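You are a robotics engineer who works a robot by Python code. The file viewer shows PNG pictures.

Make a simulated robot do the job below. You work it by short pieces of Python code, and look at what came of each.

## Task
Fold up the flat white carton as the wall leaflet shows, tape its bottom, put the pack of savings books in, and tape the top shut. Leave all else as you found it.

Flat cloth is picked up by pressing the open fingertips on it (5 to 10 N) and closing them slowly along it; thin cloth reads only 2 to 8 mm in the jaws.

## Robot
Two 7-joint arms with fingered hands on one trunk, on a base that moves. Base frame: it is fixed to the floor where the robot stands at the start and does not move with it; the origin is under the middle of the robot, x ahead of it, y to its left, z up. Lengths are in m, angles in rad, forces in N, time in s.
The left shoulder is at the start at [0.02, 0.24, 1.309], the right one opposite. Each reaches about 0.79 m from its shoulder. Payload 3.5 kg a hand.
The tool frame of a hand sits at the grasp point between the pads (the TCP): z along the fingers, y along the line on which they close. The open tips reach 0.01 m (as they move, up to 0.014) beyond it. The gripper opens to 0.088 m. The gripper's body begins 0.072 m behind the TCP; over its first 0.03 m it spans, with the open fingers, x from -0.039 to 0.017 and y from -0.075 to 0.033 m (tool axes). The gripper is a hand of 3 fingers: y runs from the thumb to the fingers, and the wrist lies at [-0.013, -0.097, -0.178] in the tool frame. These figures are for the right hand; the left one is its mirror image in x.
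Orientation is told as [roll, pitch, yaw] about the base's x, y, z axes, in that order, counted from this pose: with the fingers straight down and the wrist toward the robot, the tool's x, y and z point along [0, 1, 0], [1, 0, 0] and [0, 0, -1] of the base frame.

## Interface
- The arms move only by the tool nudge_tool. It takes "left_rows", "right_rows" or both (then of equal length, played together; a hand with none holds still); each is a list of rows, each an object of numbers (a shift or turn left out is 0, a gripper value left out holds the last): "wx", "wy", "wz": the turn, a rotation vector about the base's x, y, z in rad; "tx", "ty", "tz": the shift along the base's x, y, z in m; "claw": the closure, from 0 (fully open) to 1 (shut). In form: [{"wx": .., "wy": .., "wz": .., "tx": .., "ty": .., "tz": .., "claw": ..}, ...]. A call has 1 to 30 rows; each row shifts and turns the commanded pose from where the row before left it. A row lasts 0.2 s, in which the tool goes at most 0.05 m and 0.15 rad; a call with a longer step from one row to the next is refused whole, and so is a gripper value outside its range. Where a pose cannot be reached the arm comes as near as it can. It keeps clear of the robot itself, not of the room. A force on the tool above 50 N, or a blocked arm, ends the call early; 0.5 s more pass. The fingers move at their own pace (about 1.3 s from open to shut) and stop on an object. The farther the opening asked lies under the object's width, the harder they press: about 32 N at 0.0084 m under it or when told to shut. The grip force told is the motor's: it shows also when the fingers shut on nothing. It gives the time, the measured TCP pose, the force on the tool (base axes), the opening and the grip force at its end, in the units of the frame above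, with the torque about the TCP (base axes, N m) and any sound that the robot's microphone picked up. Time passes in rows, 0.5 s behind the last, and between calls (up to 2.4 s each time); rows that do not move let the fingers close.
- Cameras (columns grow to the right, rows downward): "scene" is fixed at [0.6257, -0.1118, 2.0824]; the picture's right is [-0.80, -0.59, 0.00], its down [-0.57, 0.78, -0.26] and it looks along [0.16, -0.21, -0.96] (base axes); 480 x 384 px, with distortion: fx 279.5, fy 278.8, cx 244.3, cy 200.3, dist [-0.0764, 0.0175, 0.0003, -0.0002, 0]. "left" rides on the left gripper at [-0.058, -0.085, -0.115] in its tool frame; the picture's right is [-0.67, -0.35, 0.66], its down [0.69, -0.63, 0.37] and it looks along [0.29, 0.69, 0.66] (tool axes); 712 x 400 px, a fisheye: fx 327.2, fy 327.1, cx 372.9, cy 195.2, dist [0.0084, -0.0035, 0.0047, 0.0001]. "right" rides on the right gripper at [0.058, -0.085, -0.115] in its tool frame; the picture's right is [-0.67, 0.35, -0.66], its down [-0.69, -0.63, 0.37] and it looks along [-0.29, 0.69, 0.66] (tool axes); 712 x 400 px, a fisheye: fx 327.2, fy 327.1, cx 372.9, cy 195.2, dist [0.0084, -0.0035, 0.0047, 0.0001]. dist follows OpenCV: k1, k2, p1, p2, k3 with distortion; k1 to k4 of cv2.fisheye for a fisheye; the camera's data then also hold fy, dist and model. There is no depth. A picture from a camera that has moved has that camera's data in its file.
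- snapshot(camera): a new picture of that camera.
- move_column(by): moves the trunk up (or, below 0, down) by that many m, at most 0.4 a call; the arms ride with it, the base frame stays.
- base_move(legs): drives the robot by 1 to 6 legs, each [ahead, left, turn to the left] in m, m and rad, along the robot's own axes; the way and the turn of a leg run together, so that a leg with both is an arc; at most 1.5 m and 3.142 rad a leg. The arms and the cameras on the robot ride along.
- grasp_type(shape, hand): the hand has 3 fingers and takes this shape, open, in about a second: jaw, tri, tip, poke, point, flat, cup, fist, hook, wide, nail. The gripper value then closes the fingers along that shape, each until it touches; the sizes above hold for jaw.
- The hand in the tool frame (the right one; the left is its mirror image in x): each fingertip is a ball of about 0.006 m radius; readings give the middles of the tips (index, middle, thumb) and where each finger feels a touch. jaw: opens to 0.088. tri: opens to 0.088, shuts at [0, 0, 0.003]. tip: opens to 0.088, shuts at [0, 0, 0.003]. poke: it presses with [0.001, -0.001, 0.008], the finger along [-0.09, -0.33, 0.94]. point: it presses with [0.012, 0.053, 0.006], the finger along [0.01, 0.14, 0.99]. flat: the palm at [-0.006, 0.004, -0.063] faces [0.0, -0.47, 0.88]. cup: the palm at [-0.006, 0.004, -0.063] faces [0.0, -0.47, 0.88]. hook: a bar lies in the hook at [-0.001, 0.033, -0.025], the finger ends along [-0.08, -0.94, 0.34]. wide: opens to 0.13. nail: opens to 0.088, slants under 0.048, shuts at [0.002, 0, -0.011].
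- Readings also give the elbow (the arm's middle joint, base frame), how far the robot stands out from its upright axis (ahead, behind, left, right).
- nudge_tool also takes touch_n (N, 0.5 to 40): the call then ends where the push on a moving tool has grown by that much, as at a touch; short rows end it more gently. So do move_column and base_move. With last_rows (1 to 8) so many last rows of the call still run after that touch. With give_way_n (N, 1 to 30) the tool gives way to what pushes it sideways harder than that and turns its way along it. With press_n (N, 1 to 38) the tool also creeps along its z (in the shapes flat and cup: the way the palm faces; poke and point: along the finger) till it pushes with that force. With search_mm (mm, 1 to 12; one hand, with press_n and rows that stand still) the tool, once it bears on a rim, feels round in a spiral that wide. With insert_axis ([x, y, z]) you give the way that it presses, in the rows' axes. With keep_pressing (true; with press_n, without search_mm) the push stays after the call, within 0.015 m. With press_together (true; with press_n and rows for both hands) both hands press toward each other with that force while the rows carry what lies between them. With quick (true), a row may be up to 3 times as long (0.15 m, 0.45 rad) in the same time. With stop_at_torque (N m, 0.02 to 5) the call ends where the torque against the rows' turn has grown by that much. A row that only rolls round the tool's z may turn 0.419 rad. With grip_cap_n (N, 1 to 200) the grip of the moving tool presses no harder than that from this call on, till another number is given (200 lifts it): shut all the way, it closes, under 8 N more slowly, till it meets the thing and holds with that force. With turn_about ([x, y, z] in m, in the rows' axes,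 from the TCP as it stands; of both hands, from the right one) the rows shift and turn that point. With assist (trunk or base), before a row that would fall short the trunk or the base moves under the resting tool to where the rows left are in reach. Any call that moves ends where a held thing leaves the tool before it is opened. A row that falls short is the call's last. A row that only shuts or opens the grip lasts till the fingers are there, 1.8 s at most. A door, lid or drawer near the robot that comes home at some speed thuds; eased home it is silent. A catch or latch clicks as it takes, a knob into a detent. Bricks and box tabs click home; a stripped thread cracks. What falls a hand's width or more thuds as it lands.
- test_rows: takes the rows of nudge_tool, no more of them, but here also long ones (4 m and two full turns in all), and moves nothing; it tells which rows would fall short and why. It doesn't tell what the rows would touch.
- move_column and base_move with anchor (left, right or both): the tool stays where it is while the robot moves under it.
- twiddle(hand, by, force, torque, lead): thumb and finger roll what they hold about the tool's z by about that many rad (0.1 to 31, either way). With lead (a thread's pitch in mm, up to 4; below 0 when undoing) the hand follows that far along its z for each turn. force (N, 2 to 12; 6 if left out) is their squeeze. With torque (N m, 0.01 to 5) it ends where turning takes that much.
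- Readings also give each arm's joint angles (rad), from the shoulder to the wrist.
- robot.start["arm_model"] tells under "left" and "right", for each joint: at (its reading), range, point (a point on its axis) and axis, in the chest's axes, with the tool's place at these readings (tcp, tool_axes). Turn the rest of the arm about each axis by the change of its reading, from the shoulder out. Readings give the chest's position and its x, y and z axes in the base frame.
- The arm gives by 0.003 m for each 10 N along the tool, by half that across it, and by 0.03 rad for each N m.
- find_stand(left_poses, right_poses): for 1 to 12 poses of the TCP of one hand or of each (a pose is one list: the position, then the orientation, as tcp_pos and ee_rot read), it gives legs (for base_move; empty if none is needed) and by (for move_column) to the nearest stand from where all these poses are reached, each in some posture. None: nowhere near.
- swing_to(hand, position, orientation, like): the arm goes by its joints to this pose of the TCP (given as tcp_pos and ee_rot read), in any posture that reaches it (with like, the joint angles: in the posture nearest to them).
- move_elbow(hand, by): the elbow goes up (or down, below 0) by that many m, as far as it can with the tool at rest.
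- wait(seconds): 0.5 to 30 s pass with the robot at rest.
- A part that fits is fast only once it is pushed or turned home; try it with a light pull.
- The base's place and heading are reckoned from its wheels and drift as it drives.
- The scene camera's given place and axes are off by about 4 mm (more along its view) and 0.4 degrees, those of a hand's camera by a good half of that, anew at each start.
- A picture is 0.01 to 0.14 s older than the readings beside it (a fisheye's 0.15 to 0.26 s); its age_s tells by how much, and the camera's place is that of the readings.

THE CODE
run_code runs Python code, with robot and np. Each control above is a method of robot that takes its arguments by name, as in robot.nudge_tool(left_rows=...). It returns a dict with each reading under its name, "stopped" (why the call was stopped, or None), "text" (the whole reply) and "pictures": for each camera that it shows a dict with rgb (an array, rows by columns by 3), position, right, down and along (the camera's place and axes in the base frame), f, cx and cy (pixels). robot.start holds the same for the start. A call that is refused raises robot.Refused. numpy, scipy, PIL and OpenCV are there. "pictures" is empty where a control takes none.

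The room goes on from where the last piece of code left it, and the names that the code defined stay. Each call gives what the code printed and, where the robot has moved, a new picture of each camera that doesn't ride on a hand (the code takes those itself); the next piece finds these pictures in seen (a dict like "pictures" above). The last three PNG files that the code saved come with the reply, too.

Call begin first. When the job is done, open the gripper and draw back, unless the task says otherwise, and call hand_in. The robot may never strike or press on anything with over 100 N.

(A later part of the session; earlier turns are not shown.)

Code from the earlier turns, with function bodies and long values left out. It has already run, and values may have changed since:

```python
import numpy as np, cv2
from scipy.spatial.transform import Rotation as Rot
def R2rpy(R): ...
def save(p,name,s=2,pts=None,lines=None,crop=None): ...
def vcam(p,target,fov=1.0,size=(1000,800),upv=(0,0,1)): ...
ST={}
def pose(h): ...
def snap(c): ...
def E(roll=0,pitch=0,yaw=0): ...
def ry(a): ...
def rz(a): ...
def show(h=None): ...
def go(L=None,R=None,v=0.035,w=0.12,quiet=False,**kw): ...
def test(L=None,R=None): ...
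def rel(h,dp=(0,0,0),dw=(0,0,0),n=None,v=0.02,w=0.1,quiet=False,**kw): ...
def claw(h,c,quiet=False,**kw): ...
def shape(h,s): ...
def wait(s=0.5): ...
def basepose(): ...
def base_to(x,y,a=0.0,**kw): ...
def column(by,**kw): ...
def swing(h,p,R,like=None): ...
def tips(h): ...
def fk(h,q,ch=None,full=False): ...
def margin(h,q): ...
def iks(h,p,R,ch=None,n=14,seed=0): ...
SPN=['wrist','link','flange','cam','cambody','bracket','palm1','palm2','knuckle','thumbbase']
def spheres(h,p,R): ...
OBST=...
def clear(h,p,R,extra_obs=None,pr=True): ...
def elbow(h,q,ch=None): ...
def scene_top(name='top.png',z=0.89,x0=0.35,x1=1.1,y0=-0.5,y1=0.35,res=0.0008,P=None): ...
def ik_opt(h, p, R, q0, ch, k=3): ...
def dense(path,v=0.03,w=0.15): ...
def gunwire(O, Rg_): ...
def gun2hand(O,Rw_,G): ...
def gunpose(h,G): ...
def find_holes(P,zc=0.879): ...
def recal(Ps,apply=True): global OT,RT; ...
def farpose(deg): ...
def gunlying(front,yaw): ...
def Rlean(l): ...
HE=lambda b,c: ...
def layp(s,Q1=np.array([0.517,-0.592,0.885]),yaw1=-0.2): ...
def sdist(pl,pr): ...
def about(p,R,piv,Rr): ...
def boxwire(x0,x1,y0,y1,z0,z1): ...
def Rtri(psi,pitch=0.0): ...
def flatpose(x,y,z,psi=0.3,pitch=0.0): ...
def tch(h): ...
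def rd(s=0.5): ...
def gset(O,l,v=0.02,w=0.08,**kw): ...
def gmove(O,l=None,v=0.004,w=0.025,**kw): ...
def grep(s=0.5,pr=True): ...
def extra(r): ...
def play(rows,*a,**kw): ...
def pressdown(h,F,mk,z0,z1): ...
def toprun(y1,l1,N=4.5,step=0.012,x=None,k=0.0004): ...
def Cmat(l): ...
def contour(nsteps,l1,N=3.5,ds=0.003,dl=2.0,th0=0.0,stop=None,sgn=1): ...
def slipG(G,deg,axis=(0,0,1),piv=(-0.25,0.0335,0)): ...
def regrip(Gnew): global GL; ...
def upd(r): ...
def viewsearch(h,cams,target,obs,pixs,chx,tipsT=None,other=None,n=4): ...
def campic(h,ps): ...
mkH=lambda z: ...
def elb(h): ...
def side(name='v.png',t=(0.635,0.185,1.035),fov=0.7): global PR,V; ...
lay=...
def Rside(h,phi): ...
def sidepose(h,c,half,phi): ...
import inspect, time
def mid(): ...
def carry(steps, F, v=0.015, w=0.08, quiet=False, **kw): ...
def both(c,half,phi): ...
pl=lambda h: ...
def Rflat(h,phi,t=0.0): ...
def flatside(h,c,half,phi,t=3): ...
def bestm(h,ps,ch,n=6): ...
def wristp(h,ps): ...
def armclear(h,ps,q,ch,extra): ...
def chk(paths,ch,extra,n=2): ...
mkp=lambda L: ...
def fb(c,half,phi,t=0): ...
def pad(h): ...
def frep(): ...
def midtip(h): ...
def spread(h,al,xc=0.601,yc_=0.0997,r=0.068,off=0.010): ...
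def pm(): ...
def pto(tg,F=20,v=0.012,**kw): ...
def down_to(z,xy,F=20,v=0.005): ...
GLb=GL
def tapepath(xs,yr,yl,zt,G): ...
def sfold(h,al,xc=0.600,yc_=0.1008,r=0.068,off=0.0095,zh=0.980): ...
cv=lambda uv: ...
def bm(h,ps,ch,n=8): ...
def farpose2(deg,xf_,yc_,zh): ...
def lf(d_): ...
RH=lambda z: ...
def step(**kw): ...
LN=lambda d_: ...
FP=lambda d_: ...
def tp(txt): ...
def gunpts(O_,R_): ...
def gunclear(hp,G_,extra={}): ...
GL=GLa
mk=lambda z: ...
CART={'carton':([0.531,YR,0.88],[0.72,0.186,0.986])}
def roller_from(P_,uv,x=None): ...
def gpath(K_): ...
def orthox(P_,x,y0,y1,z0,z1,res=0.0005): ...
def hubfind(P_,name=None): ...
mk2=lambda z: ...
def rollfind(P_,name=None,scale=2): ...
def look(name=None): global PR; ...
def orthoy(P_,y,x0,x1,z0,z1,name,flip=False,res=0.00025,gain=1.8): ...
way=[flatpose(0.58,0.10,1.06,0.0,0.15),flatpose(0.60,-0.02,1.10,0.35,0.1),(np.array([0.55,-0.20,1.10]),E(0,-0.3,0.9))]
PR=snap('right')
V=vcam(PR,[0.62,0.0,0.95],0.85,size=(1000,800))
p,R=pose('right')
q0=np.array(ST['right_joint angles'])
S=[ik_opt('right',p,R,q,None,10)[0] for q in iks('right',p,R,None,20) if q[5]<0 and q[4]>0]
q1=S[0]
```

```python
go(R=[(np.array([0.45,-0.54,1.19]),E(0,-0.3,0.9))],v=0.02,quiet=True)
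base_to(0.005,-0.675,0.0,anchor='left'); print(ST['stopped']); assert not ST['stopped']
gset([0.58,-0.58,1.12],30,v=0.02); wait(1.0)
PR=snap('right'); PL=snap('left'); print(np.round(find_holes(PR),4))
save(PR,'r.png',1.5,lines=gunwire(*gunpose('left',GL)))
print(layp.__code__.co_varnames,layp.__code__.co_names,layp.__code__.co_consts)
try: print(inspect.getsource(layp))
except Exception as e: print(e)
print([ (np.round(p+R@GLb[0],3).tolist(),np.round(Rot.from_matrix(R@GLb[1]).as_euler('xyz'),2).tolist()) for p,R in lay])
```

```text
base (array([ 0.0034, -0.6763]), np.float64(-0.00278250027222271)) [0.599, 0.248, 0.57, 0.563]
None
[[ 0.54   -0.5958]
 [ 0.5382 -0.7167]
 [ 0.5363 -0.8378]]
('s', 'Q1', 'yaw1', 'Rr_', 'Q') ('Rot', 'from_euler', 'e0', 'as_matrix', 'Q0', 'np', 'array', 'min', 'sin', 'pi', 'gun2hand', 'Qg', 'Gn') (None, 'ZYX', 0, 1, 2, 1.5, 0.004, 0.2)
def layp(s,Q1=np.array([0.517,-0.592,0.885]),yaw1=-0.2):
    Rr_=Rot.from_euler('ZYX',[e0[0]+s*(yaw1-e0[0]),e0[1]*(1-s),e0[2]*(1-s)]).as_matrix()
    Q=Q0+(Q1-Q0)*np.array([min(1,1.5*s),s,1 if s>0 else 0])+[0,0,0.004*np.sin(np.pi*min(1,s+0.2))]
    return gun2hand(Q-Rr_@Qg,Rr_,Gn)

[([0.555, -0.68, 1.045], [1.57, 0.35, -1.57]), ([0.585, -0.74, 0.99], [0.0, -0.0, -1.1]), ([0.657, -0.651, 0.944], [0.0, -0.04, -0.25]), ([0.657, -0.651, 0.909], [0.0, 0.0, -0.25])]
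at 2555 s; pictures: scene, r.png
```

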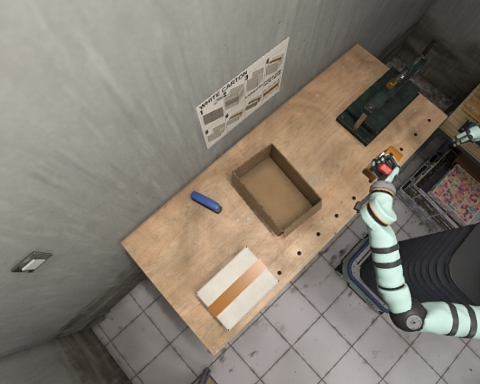

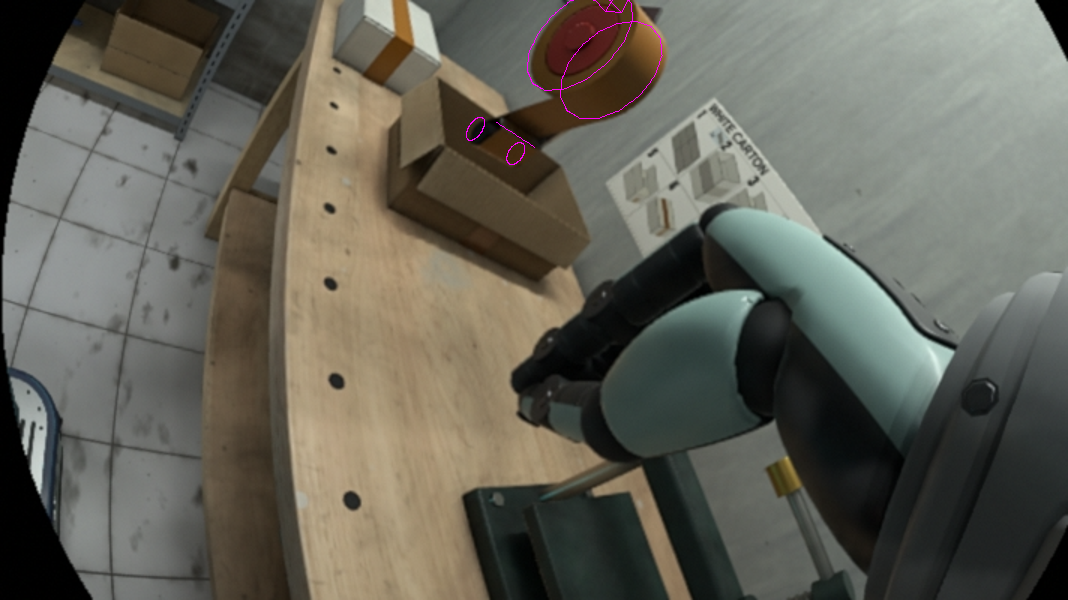

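```python
recal([PR]); print(basepose())
LY=[gun2hand([0.555,-0.68,1.045],Rlean(70),GL),gun2hand([0.585,-0.74,0.99],rz(-1.1),GL),gun2hand([0.657,-0.651,0.96],rz(-0.25)@ry(-0.04),GL)]
D=dense([pose('left')]+LY)
print([gunclear(hp,GL)[0] for hp in D]); print(min(clear('left',*hp,pr=False) for hp in D), min(sdist(hp,pose('right')) for hp in D))
test(L=LY+[gun2hand([0.657,-0.651,0.909],rz(-0.25),GL)])
```

```text
holes [[0.54, -0.596], [0.538, -0.717], [0.536, -0.838]] rot 0.015 shift at holes [0.0068 0.0018] resid 0.0011
(array([ 0.0096, -0.6825]), np.float64(0.012201527849654559))
[0.134, 0.135, 0.143, 0.153, 0.145, 0.137, 0.127, 0.129, 0.13, 0.13, 0.131, 0.128, 0.121, 0.113, 0.103, 0.094, 0.087, 0.084, 0.08, 0.077, 0.07, 0.064, 0.056, 0.051, 0.045]
(0.089, 'table', 'thumbbase') (np.float64(0.31), 'wrist', 'knuckle')
TEST 11 every row is in reach
left fingertips at the last pose, as now bent (base frame): [[0.289, -0.662, 0.892], [0.292, -0.649, 0.895], [0.324, -0.669, 0.881]]
at 2555 s; pictures: scene
```

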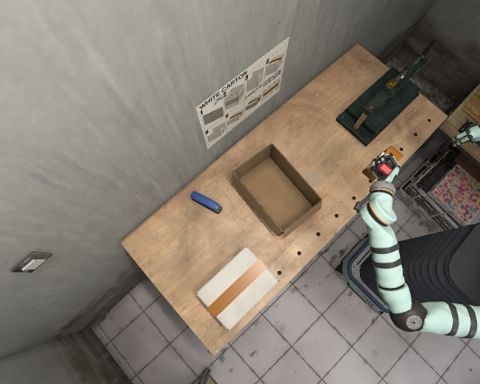

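```python
import inspect
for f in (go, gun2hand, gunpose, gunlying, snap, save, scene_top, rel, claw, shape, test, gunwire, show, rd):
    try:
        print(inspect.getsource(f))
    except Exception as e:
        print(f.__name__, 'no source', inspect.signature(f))
show()
print(len(LY))
for p in LY: print(np.round(p[0],3), np.round(R2rpy(p[1]),2))
print(gunpose('left',GL))
```

```text
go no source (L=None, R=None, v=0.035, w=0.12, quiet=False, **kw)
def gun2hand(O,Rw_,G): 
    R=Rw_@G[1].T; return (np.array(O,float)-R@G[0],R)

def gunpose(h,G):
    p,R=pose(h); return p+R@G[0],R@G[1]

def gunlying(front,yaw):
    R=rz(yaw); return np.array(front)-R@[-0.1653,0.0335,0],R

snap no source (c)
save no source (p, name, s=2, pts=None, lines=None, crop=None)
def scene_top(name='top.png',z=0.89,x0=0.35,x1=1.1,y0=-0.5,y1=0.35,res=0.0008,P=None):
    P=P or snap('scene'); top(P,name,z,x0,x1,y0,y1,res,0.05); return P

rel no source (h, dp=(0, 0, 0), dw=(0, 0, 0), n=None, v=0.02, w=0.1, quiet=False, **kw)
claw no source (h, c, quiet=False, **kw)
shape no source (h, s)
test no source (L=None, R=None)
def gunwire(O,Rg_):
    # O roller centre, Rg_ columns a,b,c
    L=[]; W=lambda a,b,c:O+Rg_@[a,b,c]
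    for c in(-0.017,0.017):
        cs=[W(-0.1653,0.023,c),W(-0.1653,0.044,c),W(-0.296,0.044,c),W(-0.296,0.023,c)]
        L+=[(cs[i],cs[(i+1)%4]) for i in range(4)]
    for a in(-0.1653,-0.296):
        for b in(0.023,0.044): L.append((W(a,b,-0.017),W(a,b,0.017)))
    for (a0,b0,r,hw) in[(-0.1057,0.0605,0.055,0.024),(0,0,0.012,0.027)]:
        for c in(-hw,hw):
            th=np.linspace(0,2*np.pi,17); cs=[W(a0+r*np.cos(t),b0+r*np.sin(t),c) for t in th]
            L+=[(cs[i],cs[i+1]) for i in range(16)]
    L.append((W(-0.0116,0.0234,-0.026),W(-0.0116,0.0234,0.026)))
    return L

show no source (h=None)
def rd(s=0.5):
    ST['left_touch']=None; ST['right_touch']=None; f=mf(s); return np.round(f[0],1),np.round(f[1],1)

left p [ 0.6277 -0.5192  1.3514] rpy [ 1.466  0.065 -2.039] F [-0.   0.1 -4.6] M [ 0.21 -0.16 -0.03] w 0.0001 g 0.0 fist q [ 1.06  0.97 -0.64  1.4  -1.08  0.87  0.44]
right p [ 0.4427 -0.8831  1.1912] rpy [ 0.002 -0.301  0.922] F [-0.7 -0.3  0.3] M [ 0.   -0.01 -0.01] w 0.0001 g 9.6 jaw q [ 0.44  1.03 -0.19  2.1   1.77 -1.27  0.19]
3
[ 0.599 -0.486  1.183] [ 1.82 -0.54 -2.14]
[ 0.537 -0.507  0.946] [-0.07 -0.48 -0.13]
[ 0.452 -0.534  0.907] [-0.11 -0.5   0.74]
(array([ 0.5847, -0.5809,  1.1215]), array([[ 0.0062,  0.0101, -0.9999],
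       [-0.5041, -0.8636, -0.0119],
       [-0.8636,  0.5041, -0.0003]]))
at 2555 s; pictures: none, as the robot has not moved
```

```python
P=scene_top('top.png',z=0.9,x0=0.2,x1=1.12,y0=-1.05,y1=0.3,res=0.0015)
Pr=snap('right'); O,Rg=gunpose('left',GL); save(Pr,'r.png',1.5,lines=gunwire(O,Rg))
print(test(L=LY))
```

```text
TEST 10 every row is in reach
left fingertips at the last pose, as now bent (base frame): [[0.29, -0.662, 0.933], [0.292, -0.649, 0.936], [0.325, -0.669, 0.924]]
{'stopped': None, 'text': 'every row is in reach\nleft fingertips at the last pose, as now bent (base frame): [[0.29, -0.662, 0.933], [0.292, -0.649, 0.936], [0.325, -0.669, 0.924]]', 'every row is in reach': '', 'left fingertips at the last pose, as now bent (base frame)': [[0.29, -0.662, 0.933], [0.292, -0.649, 0.936], [0.325, -0.669, 0.924]], 'pictures': {}}
at 2555 s; pictures: scene, top.png, r.png
```

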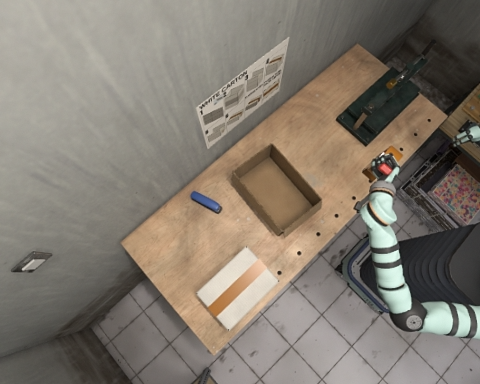

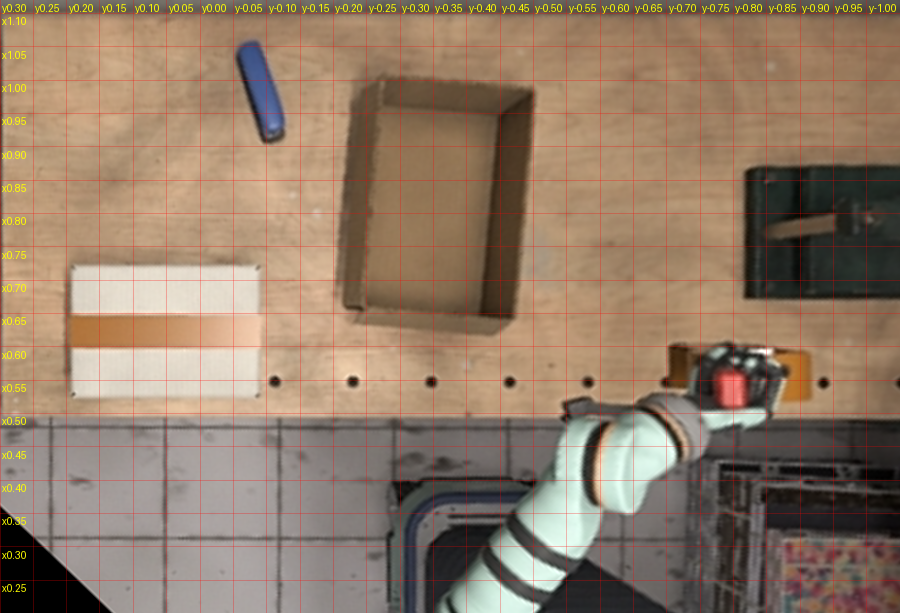

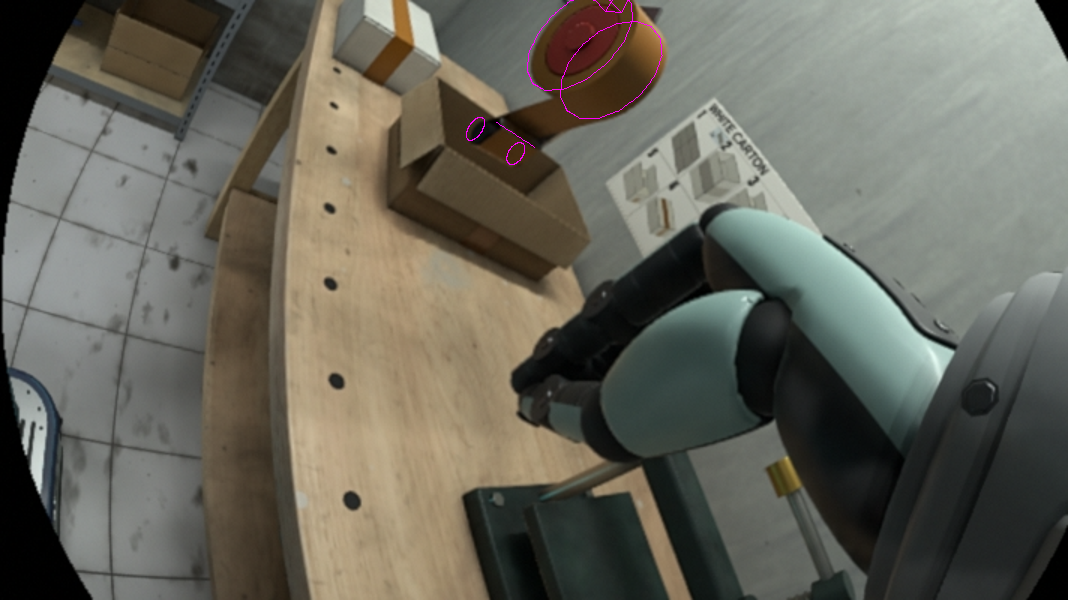

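```python
try:
    go(L=LY[:1],v=0.025,w=0.11)
    print(rd())
    go(L=LY[1:],v=0.025,w=0.11)
except Exception as e:
    print('EXC',e)
print(rd(1.0)); show()
Pr=snap('right'); O,Rg=gunpose('left',GL); print(O,R2rpy(Rg),Rg); save(Pr,'r.png',1.5,lines=gunwire(O,Rg))
P=snap('scene'); save(P,'s.png',4,lines=gunwire(O,Rg),crop=(280,60,480,240))
```

```text
>> left joints allow a turn about the tool's z of: [1.571, -2.094]
left p [ 0.6006 -0.4851  1.1816] rpy [ 1.81  -0.542 -2.136] F [-1.2  0.3 -4.7] M [ 0.43 -0.21  0.03] w 0.0001 g 0.1 fist q [ 0.54  0.51 -0.24  1.12 -0.72  1.21 -0.34]
(array([ 0.3, -0.2, -4.1]), array([ 0.4, -0.1,  0. ]))
   >> left joints allow a turn about the tool's z of: [6.283, 0.0]
left p [ 0.4511 -0.5364  0.9075] rpy [-0.101 -0.486  0.727] F [ 1.  -0.1 -4.1] M [ 0.16  0.42 -0.01] w 0.0001 g 0.0 fist q [ 0.03 -0.12 -0.47  1.49 -0.8  -1.36  1.85]
(array([ 0.1, -0.2, -4.4]), array([-0. ,  0.1,  0.4]))
left p [ 0.4508 -0.5364  0.9076] rpy [-0.103 -0.498  0.729] F [-0.7 -0.  -4.2] M [ 0.1   0.4  -0.06] w 0.0001 g 0.1 fist q [ 0.03 -0.12 -0.47  1.49 -0.82 -1.36  1.87]
right p [ 0.4429 -0.883   1.1903] rpy [ 0.002 -0.301  0.922] F [0.4 0.7 0.6] M [-0.02  0.04 -0.01] w 0.0001 g 9.6 jaw q [ 0.44  1.03 -0.2   2.09  1.77 -1.27  0.19]
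[ 0.6553 -0.6548  0.9591] [ 3.1077 -0.0003  1.3158] [[ 0.9671  0.2522 -0.0329]
 [-0.2521  0.9677  0.0083]
 [ 0.0339  0.0003  0.9994]]
at 2565 s; pictures: scene, r.png, s.png
```

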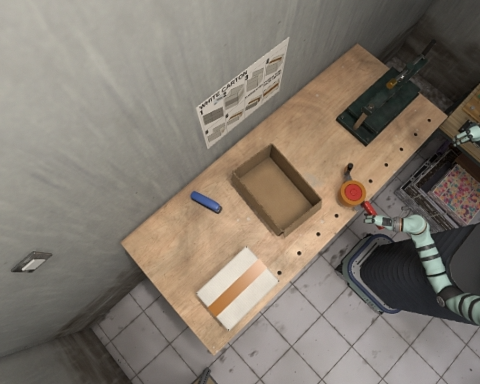

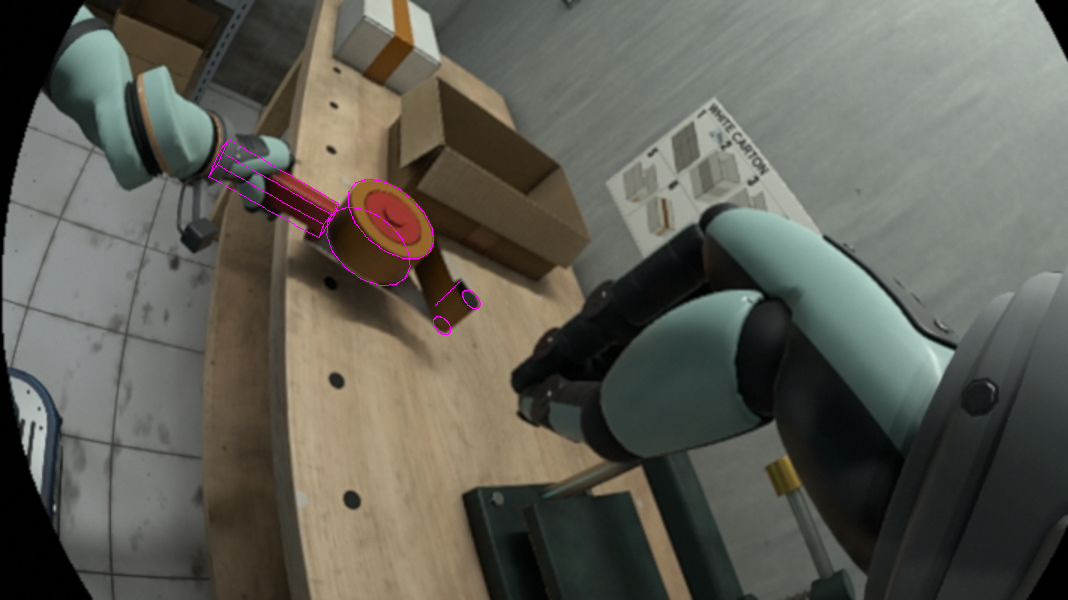

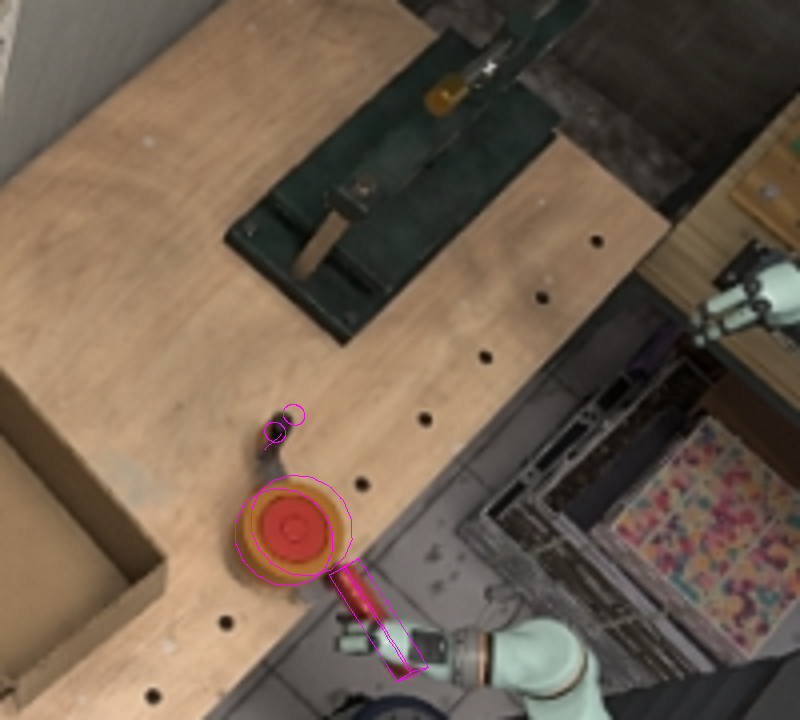

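```python
print(np.round(tips('left'),3))
hp=gun2hand([0.657,-0.651,0.909],rz(-0.25),GL); print(np.round(hp[0],3),np.round(R2rpy(hp[1]),3))
p,R=pose('left'); print(np.round(R,2))
# hand box corners (fist, left = mirrored x)
for x in(-0.023,0.024):
  for y in(-0.044,0.035):
    for z in(-0.109,-0.01):
        print(np.round(hp[0]+hp[1]@[x,y,z],3),end=' ')
print()
print('cam',np.round(hp[0]+hp[1]@[-0.058,-0.085,-0.115],3))
print(test(L=[hp]))
```

```text
[[ 0.429 -0.556  0.937]
 [ 0.427 -0.542  0.938]
 [ 0.465 -0.552  0.926]]
[ 0.45  -0.533  0.865] [-0.071 -0.479  0.719]
[[-0.63  0.66  0.42]
 [ 0.77  0.59  0.24]
 [-0.09  0.48 -0.87]]
[ 0.393 -0.604  0.943] [ 0.432 -0.579  0.855] [ 0.445 -0.558  0.979] [ 0.484 -0.533  0.892] [ 0.363 -0.568  0.94 ] [ 0.402 -0.543  0.852] [ 0.416 -0.521  0.976] [ 0.455 -0.497  0.889] 
cam [ 0.385 -0.656  0.932]
TEST 1 every row is in reach
left fingertips at the last pose, as now bent (base frame): [[0.29, -0.661, 0.893], [0.292, -0.647, 0.895], [0.325, -0.667, 0.882]]
{'stopped': None, 'text': 'every row is in reach\nleft fingertips at the last pose, as now bent (base frame): [[0.29, -0.661, 0.893], [0.292, -0.647, 0.895], [0.325, -0.667, 0.882]]', 'every row is in reach': '', 'left fingertips at the last pose, as now bent (base frame)': [[0.29, -0.661, 0.893], [0.292, -0.647, 0.895], [0.325, -0.667, 0.882]], 'pictures': {}}
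at 2565 s; pictures: scene
```

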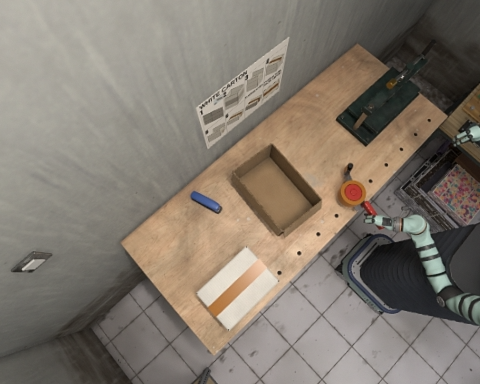

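```python
hp1=gun2hand([0.659,-0.651,0.922],rz(-0.25)@ry(-0.012),GL)
go(L=[hp1],v=0.012,w=0.03)
print(rd(1.0), gunpose('left',GL)[0], np.round(gunpose('left',GL)[1][2],3))
for i in range(8):
    rel('left',(0,0,-0.002),quiet=True)
    f=rd(0.6); O,Rg=gunpose('left',GL)
    print(i,f,np.round(O,4),np.round(Rg[2],3),np.round(ST['left']['M'],2) if isinstance(ST.get('left'),dict) and 'M' in ST['left'] else '')
    if f[0][2]>-1.0: break
show('left')
Pr=snap('right'); O,Rg=gunpose('left',GL); save(Pr,'r.png',3,lines=gunwire(O,Rg),crop=(60,40,400,280))
```

```text
>> left joints allow a turn about the tool's z of: [2.443, 0.0]
left p [ 0.4525 -0.5329  0.8743] rpy [-0.084 -0.483  0.73 ] F [ 0.3 -0.3 -4.6] M [0.11 0.47 0.03] w 0.0001 g 0.0 fist q [ 0.09 -0.07 -0.52  1.34 -0.76 -1.4   2.01]
(array([-0.2, -0.2, -4. ]), array([-0.2,  0.1, -0.2])) [ 0.6591 -0.6484  0.9199] [ 0.012 -0.003  1.   ]
0 (array([-0.1, -0.1, -3.9]), array([ 0.3, -0.2,  0.3])) [ 0.658  -0.6486  0.9179] [ 0.012 -0.003  1.   ] 
1 (array([ 0. , -0.1, -4. ]), array([-0.4,  0.1,  0.5])) [ 0.6591 -0.647   0.9162] [ 0.012 -0.003  1.   ] 
2 (array([-0.1, -0.3, -3.6]), array([ 0.3, -0.1,  0. ])) [ 0.6592 -0.6505  0.9161] [0.016 0.001 1.   ] 
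3 (array([ 0.6, -0.4, -2.6]), array([-0.1, -0. ,  0.2])) [ 0.6584 -0.6483  0.9151] [ 0.017 -0.001  1.   ] 
4 (array([-0.6, -0.2,  0.1]), array([-0. ,  0.1,  0. ])) [ 0.6574 -0.6491  0.9125] [0.025 0.004 1.   ] 
left p [ 0.4515 -0.5321  0.8633] rpy [-0.092 -0.496  0.732] F [-0.8 -0.  -0.2] M [ 0.04 -0.17 -0.01] w 0.0001 g 0.1 fist q [ 0.13 -0.02 -0.59  1.3  -0.7  -1.45  2.1 ]
at 2574 s; pictures: scene, r.png
```

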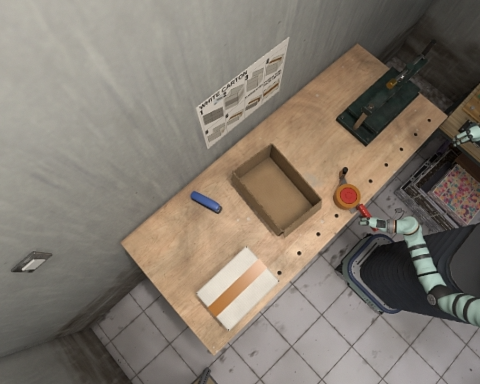

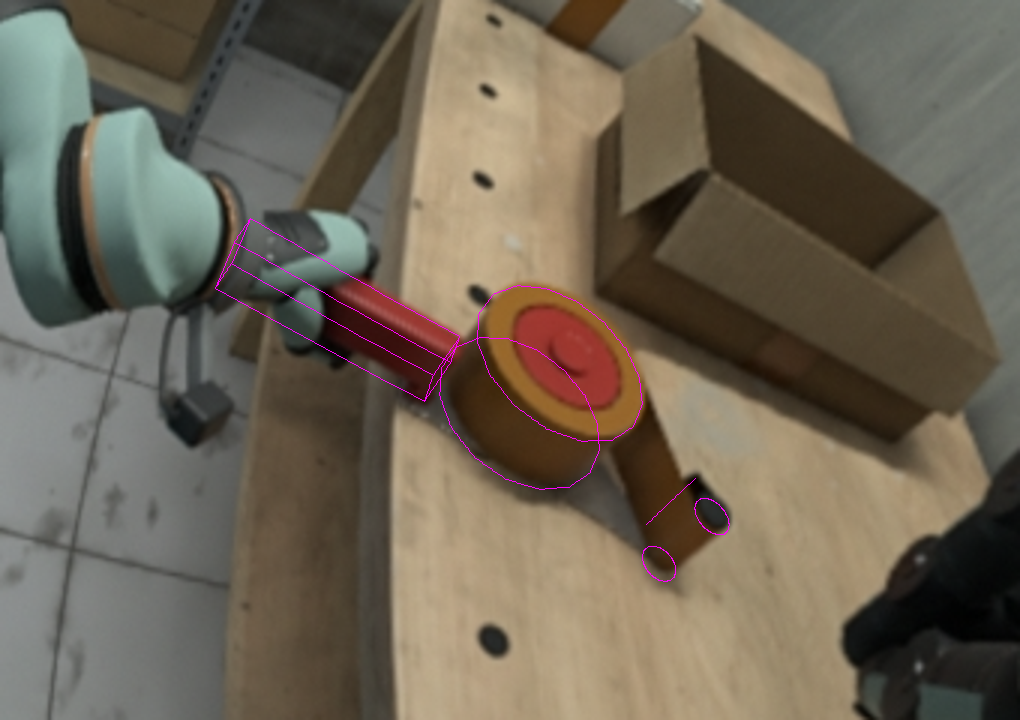

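```python
O,Rg=gunpose('left',GL); rc=O+Rg@[-0.1057,0.0605,0.024]; print(rc)
Rp=E(0,-0.55,0.93); pp=np.array([rc[0]+0.012,rc[1]-0.018,0.933+0.010])
path=[(np.array([0.50,-0.70,1.08]),Rp),(pp+[0,0,0.05],Rp),(pp+[0,0,0.012],Rp)]
print(OBST.keys())
for p in path: clear('right',*p)
print(test(R=path)['text'])
c1,r1=spheres('right',pp,Rp); c2,r2=spheres('left',*pose('left'))
d=np.linalg.norm(c1[:,None]-c2[None],axis=2)-r1[:,None]-r2[None]; i=np.unravel_index(d.argmin(),d.shape); print(d.min(),SPN[i[0]],SPN[i[1]])
```

```text
[ 0.5691 -0.5646  0.9341]
dict_keys(['table', 'brown', 'pack', 'stapler', 'green', 'wall', 'shelf'])
clear right [(0.18, 'green', 'palm2'), (0.228, 'table', 'thumbbase'), (0.284, 'brown', 'knuckle')]
clear right [(0.118, 'brown', 'knuckle'), (0.133, 'green', 'wrist'), (0.139, 'table', 'thumbbase')]
clear right [(0.101, 'table', 'thumbbase'), (0.108, 'brown', 'knuckle'), (0.133, 'green', 'wrist')]
TEST 5 every row is in reach
right fingertips at the last pose, as now bent (base frame): [[0.426, -0.728, 0.953], [0.434, -0.74, 0.952], [0.426, -0.736, 0.951]]
every row is in reach
right fingertips at the last pose, as now bent (base frame): [[0.426, -0.728, 0.953], [0.434, -0.74, 0.952], [0.426, -0.736, 0.951]]
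0.043924123304252265 cambody cambody
at 2574 s; pictures: scene
```

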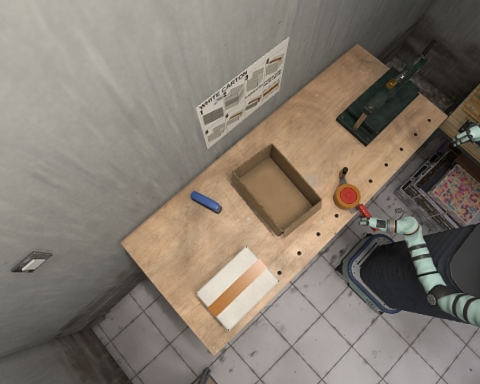

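```python
pl,Rl=pose('left')
def hd(pr_,Rr_,pl_,Rl_):
    c1,r1=spheres('right',np.array(pr_),Rr_); c2,r2=spheres('left',np.array(pl_),Rl_)
    d=np.linalg.norm(c1[:,None]-c2[None],axis=2)-r1[:,None]-r2[None]; i=np.unravel_index(d.argmin(),d.shape); return round(d.min(),3),SPN[i[0]],SPN[i[1]]
for yaw in (0.93,1.1,1.3):
  for pit in (-0.55,-0.4):
    Rp=E(0,pit,yaw)
    print(yaw,pit,[hd(pp,Rp,pl-Rl[:,2]*s,Rl) for s in(0,0.04,0.08)],clear('right',pp,Rp,pr=False))
    t=robot.test_rows  # placeholder no-op
print(test(L=[(pl-Rl[:,2]*s,Rl) for s in(0.02,0.04,0.06,0.08,0.10)])['text'])
```

```text
0.93 -0.55 [(np.float64(0.044), 'cambody', 'cambody'), (np.float64(0.039), 'cambody', 'cambody'), (np.float64(0.045), 'cambody', 'cam')] (0.089, 'table', 'thumbbase')
0.93 -0.4 [(np.float64(0.066), 'cambody', 'cambody'), (np.float64(0.057), 'cambody', 'cambody'), (np.float64(0.057), 'cambody', 'cam')] (0.097, 'brown', 'knuckle')
1.1 -0.55 [(np.float64(0.057), 'cambody', 'cambody'), (np.float64(0.053), 'cambody', 'cambody'), (np.float64(0.062), 'cambody', 'cam')] (0.089, 'table', 'thumbbase')
1.1 -0.4 [(np.float64(0.075), 'cambody', 'cambody'), (np.float64(0.067), 'cambody', 'cambody'), (np.float64(0.07), 'cambody', 'cam')] (0.097, 'brown', 'knuckle')
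1.3 -0.55 [(np.float64(0.082), 'cambody', 'cambody'), (np.float64(0.08), 'cambody', 'cambody'), (np.float64(0.09), 'cambody', 'cambody')] (0.068, 'green', 'wrist')
1.3 -0.4 [(np.float64(0.094), 'cambody', 'cambody'), (np.float64(0.088), 'cambody', 'cambody'), (np.float64(0.093), 'cambody', 'cambody')] (0.072, 'green', 'wrist')
TEST 5 every row is in reach
left fingertips at the last pose, as now bent (base frame): [[0.245, -0.674, 0.981], [0.247, -0.66, 0.983], [0.28, -0.68, 0.97]]
every row is in reach
left fingertips at the last pose, as now bent (base frame): [[0.245, -0.674, 0.981], [0.247, -0.66, 0.983], [0.28, -0.68, 0.97]]
at 2574 s; pictures: scene
```

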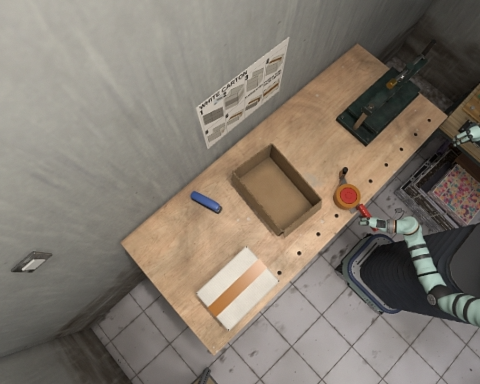

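```python
Rp=E(0,-0.42,1.1)
path=[(np.array([0.51,-0.70,1.08]),Rp),(pp+[0,0,0.05],Rp),(pp+[0,0,0.012],Rp)]
t=test(R=path)
if 'every row' in t['text']:
    go(R=path[:2],v=0.03)
    go(R=path[2:],v=0.015,touch_n=3)
print(rd()); print(np.round(tips('right'),3))
Pr=snap('right'); O,Rg=gunpose('left',GL); save(Pr,'r.png',1.5,lines=gunwire(O,Rg))
Pl=snap('left'); save(Pl,'l.png',1.5,lines=gunwire(O,Rg))
```

```text
TEST 5 every row is in reach
right fingertips at the last pose, as now bent (base frame): [[0.425, -0.729, 0.952], [0.435, -0.739, 0.952], [0.426, -0.736, 0.951]]
   >> right joints allow a turn about the tool's z of: [0.175, -0.175]
right p [ 0.5826 -0.5823  0.9934] rpy [-0.003 -0.416  1.097] F [-0.1  0.3 -0.5] M [-0.01 -0.03  0.01] w 0.0001 g 9.8 jaw q [ 0.9   0.03 -0.56  0.76  1.52 -0.74 -0.77]
   >> right joints allow a turn about the tool's z of: [0.175, 0.0]
right p [ 0.5817 -0.5828  0.9527] rpy [ 0.002 -0.425  1.102] F [ 0.2 -0.2 -0.1] M [-0.02 -0.03 -0.01] w 0.0001 g 10.1 jaw q [ 0.93 -0.06 -0.44  0.48  1.68 -0.71 -1.13]
(array([ 0.2, -0.3, -0.4]), array([-0.3,  0. ,  0.4]))
[[ 0.579 -0.578  0.951]
 [ 0.59  -0.586  0.951]
 [ 0.582 -0.586  0.95 ]]
at 2581 s; pictures: scene, r.png, l.png
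```

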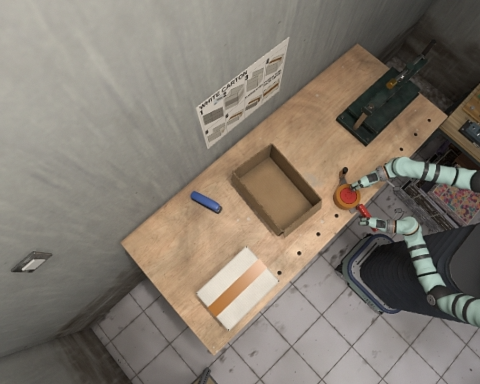

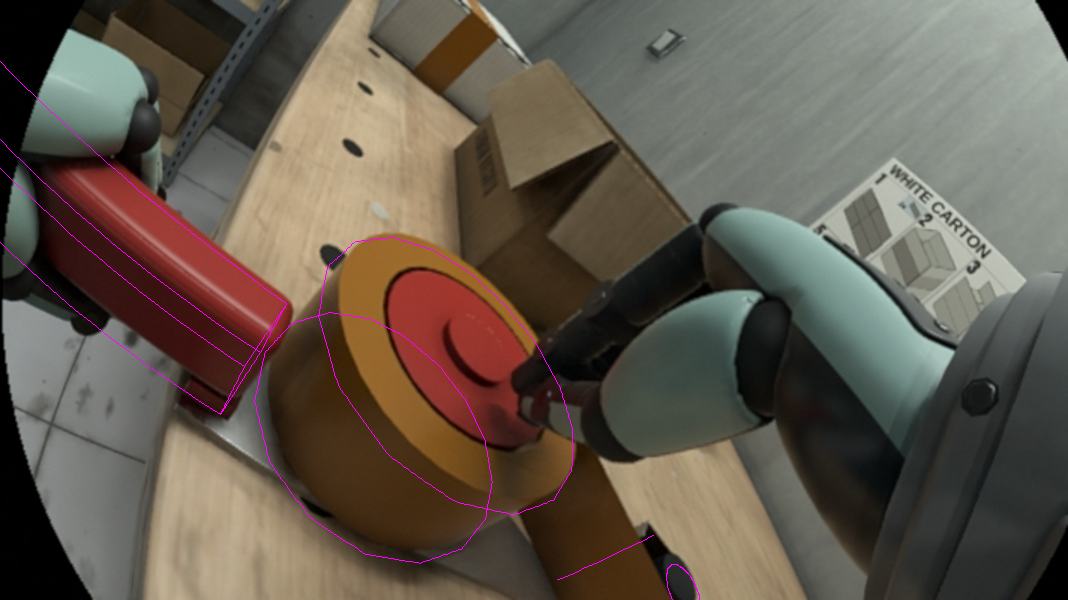

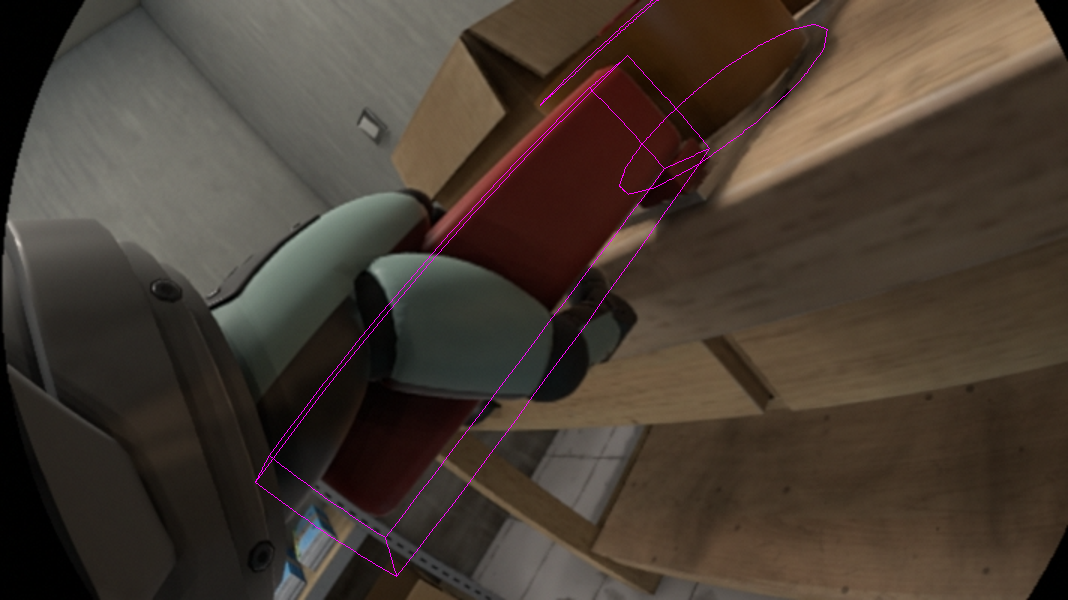

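```python
for i in range(14):
    rel('right',(0,0,-0.002 if i<3 else -0.0012),quiet=True)
    f=rd(0.5); print(i,np.round(pose('right')[0],4),f)
    if f[1][2]>4.5: break
show()
```

```text
0 [ 0.581  -0.5826  0.9508] (array([-0.3, -1.1, -0.7]), array([0.1, 0. , 0.2]))
1 [ 0.5803 -0.583   0.9506] (array([-0.2, -0.6, -0.1]), array([-0.2,  0.1, -0.1]))
2 [ 0.5808 -0.5833  0.9487] (array([-0.1, -0.7,  0.3]), array([ 0.6,  0. , -0.3]))
3 [ 0.5801 -0.5822  0.9472] (array([-0.2, -0.4, -0.2]), array([-0.1, -0.4, -0. ]))
4 [ 0.5818 -0.5811  0.9447] (array([ 0.1, -0.2,  0.1]), array([-0.1, -0.1,  0.4]))
5 [ 0.5814 -0.5816  0.9443] (array([ 0.8, -0.9, -0.7]), array([ 0.2, -0.4,  2.7]))
6 [ 0.5809 -0.5827  0.9443] (array([ 0.8, -0.3, -1.4]), array([-1.2, -0.2,  4.3]))
7 [ 0.5806 -0.5827  0.9439] (array([ 1.5,  0. , -1.8]), array([-1. , -0.2,  6.1]))
left p [ 0.4519 -0.5322  0.8633] rpy [-0.093 -0.494  0.732] F [ 1.6  0.2 -1.5] M [ 0.02 -0.14 -0.05] w 0.0001 g 0.1 fist q [ 0.13 -0.02 -0.59  1.3  -0.7  -1.45  2.1 ]
right p [ 0.5806 -0.5827  0.9439] rpy [-0.003 -0.425  1.106] F [-1.8 -0.7  6.5] M [ 0.01  0.02 -0.01] w 0.0001 g 10.0 jaw q [ 1.   -0.1  -0.44  0.3   1.86 -0.7  -1.33]
at 2589 s; pictures: scene
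```

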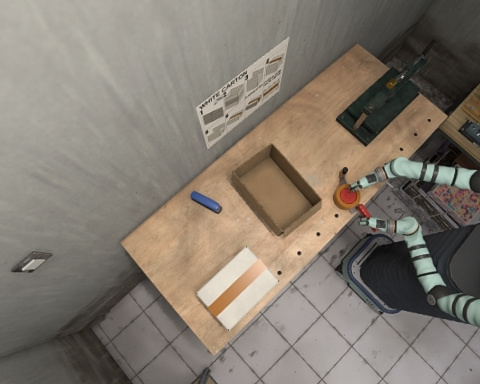

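```python
GUNPARK=gunpose('left',GL)
shape('left','jaw')
print(rd(0.8)); show(); print(np.round(tips('left'),3))
try: print(tch())
except Exception as e: print(e)
O,Rg=GUNPARK
Pr=snap('right'); save(Pr,'r.png',1.5,lines=gunwire(O,Rg))
Pl=snap('left'); save(Pl,'l.png',1.5,lines=gunwire(O,Rg))
```

```text
(array([-0.4, -0.1,  3.5]), array([-1.2, -0.5,  4.9]))
left p [ 0.4514 -0.5308  0.8654] rpy [-0.083 -0.484  0.728] F [-1.2 -0.5  3.8] M [-0.01  0.07  0.01] w 0.0812 g 0.1 jaw q [ 0.13 -0.02 -0.59  1.31 -0.69 -1.45  2.08]
right p [ 0.5809 -0.5815  0.944 ] rpy [-0.003 -0.424  1.106] F [-1.2 -0.8  4.7] M [ 0.02 -0.03  0.02] w 0.0001 g 10.0 jaw q [ 1.02 -0.1  -0.43  0.26  1.88 -0.7  -1.36]
[[ 0.488 -0.504  0.887]
 [ 0.48  -0.493  0.885]
 [ 0.419 -0.561  0.84 ]]
tch() missing 1 required positional argument: 'h'
at 2591 s; pictures: scene, r.png, l.png
```

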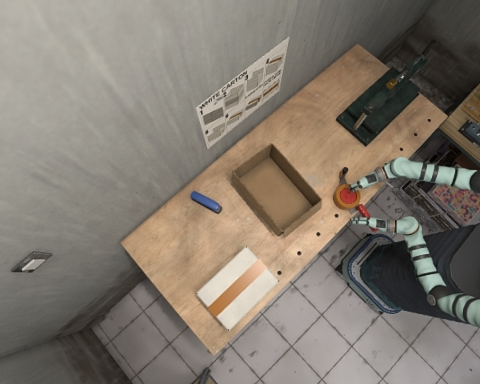

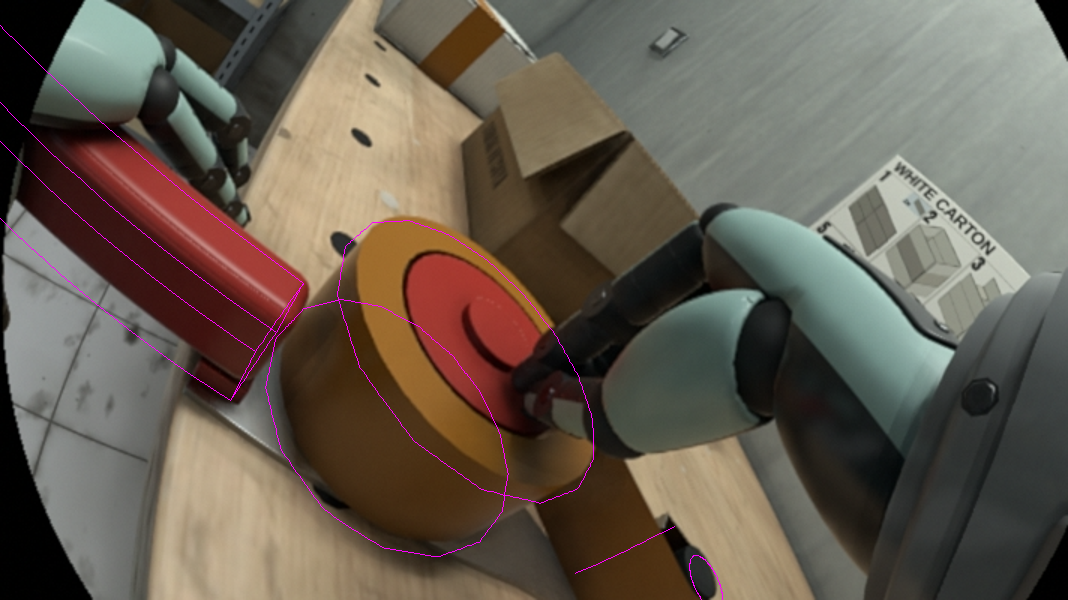

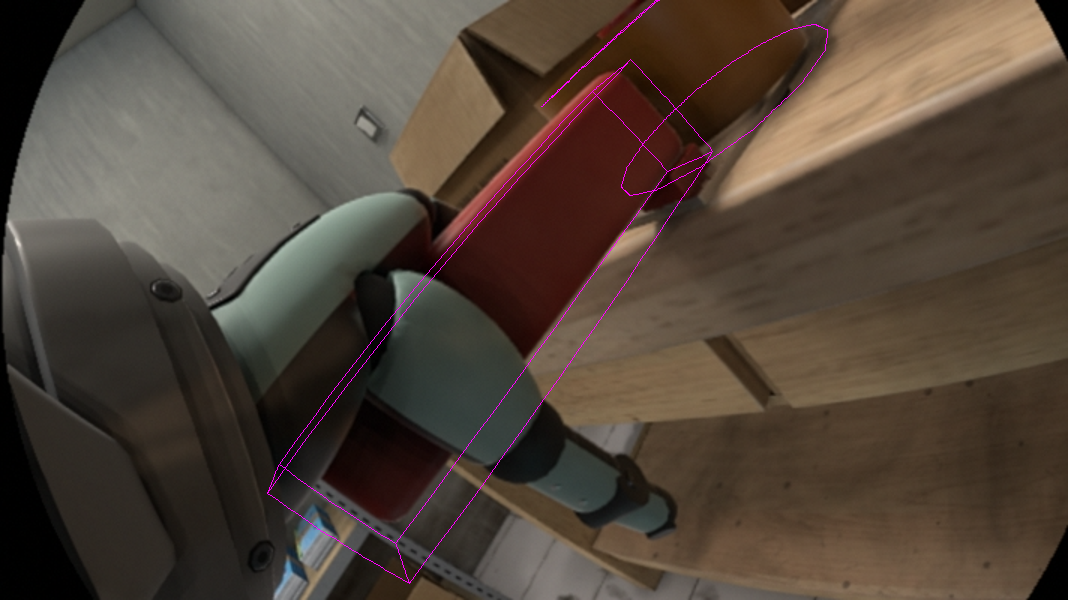

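```python
print(tch('left'))
pl,Rl=pose('left')
go(L=[(pl-Rl[:,2]*0.008,Rl)],v=0.004); print(rd())
go(L=[(pl-Rl[:,2]*0.03,Rl)],v=0.01,touch_n=4); print(rd())
go(L=[(pl-Rl[:,2]*0.10,Rl)],v=0.015,touch_n=4); print(rd())
print(np.round(tips('left'),3))
O,Rg=GUNPARK
Pl=snap('left'); save(Pl,'l.png',1.5,lines=gunwire(O,Rg))
```

```text
[None, None, [0.0019, -0.0288, -0.0449]]
   >> left joints allow a turn about the tool's z of: [2.618, -0.175]
left p [ 0.45   -0.5329  0.8695] rpy [-0.08  -0.485  0.726] F [ 0.2 -0.5 -0.6] M [0.02 0.01 0.02] w 0.0805 g 0.0 jaw q [ 0.12 -0.02 -0.59  1.33 -0.69 -1.46  2.07]
(array([-0.4, -0.1, -0.1]), array([-1.6, -0.9,  5.9]))
   >> left joints allow a turn about the tool's z of: [2.618, -0.175]
left p [ 0.4391 -0.5379  0.8934] rpy [-0.082 -0.486  0.726] F [-1.4  0.1  0.5] M [ 0.02 -0.    0.01] w 0.0805 g 0.0 jaw q [ 0.08 -0.02 -0.61  1.45 -0.65 -1.53  2.01]
(array([ 0.1, -0.2, -0. ]), array([-1.5, -0.7,  5.5]))
   >> left joints allow a turn about the tool's z of: [6.283, -0.175]
left p [ 0.4104 -0.5556  0.952 ] rpy [-0.081 -0.487  0.726] F [-0.   0.5  0.6] M [ 0.   -0.01  0.01] w 0.0805 g 0.0 jaw q [ 0.01 -0.03 -0.68  1.71 -0.59 -1.7   1.91]
(array([-0. , -0.3,  0. ]), array([-0.8, -0.4,  5.2]))
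[[ 0.447 -0.529  0.974]
 [ 0.439 -0.518  0.972]
 [ 0.378 -0.585  0.927]]
at 2599 s; pictures: scene, l.png
```

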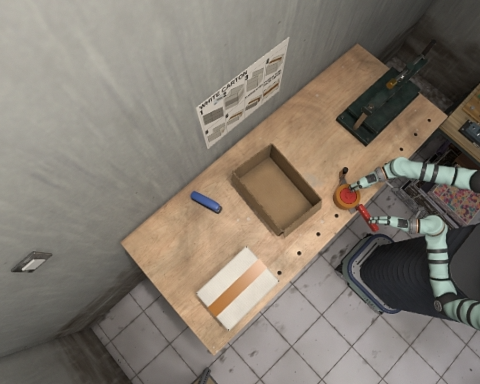

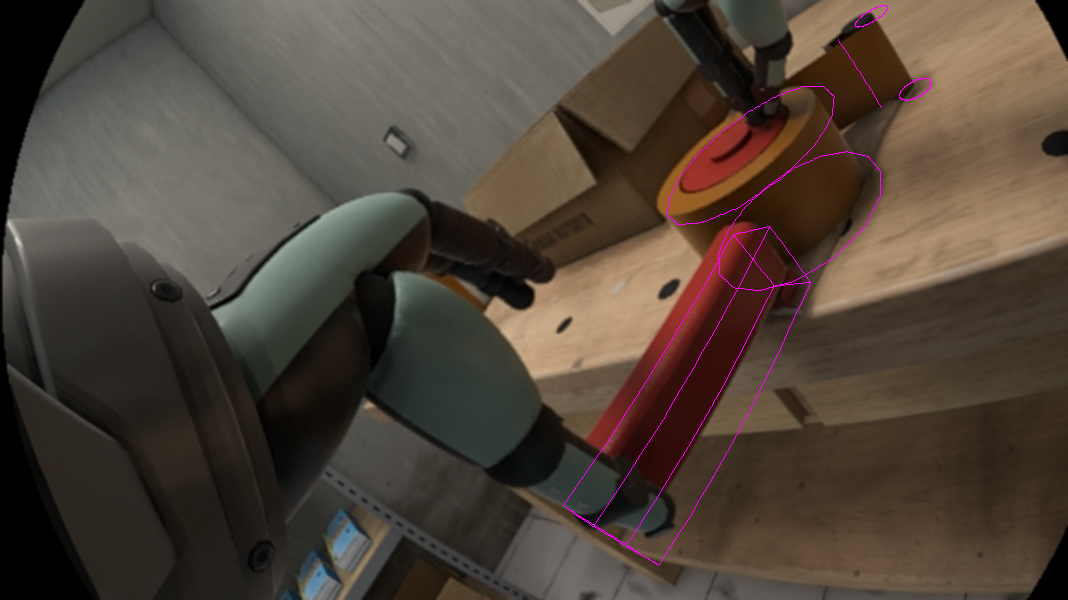

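```python
pl,Rl=pose('left')
pathL=[(pl+[0,0,0.05],Rl),(np.array([0.42,-0.47,1.08]),E(0,-0.4,0.2)),(np.array([0.42,-0.40,1.14]),E(0,-0.3,-0.5))]
for p in pathL: clear('left',*p)
t=test(L=pathL)
if 'every row' in t['text']:
    go(L=pathL[:1],v=0.015,touch_n=4)
    go(L=pathL[1:],v=0.03)
    rel('right',(0,0,0.008),v=0.003); print(rd())
    rel('right',(0,0,0.06),v=0.02); print(rd())
O,Rg=GUNPARK
Pl=snap('left'); save(Pl,'l.png',1.5,lines=gunwire(O,Rg))
Pr=snap('right'); save(Pr,'r.png',1.5,lines=gunwire(O,Rg))
```

```text
clear left [(0.193, 'table', 'thumbbase'), (0.238, 'brown', 'knuckle'), (0.322, 'green', 'cambody')]
clear left [(0.245, 'brown', 'knuckle'), (0.261, 'table', 'thumbbase'), (0.405, 'green', 'knuckle')]
clear left [(0.277, 'brown', 'knuckle'), (0.317, 'table', 'thumbbase'), (0.469, 'green', 'knuckle')]
TEST 6 every row is in reach
left fingertips at the last pose, as now bent (base frame): [[0.355, -0.551, 1.153], [0.365, -0.541, 1.152], [0.29, -0.479, 1.125]]
   >> left joints allow a turn about the tool's z of: [6.283, -0.175]
left p [ 0.4125 -0.5541  1.0022] rpy [-0.08  -0.484  0.728] F [-0.2  0.3 -0.2] M [-0.02 -0.01  0.03] w 0.0805 g 0.0 jaw q [ 0.05 -0.02 -0.68  1.86 -0.49 -1.84  1.83]
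   >> left joints allow a turn about the tool's z of: [4.538, -1.396]
left p [ 0.418  -0.4023  1.1399] rpy [-0.005 -0.303 -0.497] F [-0.2 -0.7  0.6] M [-0.   -0.02 -0.02] w 0.0805 g 0.1 jaw q [ 0.08  1.08 -0.04  2.24  1.35 -1.12  0.48]
   >> right joints allow a turn about the tool's z of: [0.175, 0.0]
right p [ 0.5804 -0.5825  0.9484] rpy [-0.001 -0.422  1.102] F [-0.2 -0.1  0.8] M [-0.03 -0.01 -0.01] w 0.0001 g 9.5 jaw q [ 0.96 -0.03 -0.62  0.45  1.89 -0.66 -1.19]
(array([ 0.3,  0.1, -0.3]), array([0.1, 0.1, 0.2]))
   >> right joints allow a turn about the tool's z of: [0.0, -0.349]
right p [ 0.5802 -0.5826  1.0113] rpy [-0.001 -0.421  1.105] F [-0.6 -0.3  0. ] M [ 0.02 -0.01  0.  ] w 0.0001 g 9.6 jaw q [ 0.95  0.15 -0.81  0.86  1.66 -0.63 -0.67]
(array([-0.1, -0. ,  0.2]), array([ 0.1, -0.2,  0.1]))
at 2612 s; pictures: scene, l.png, r.png
```

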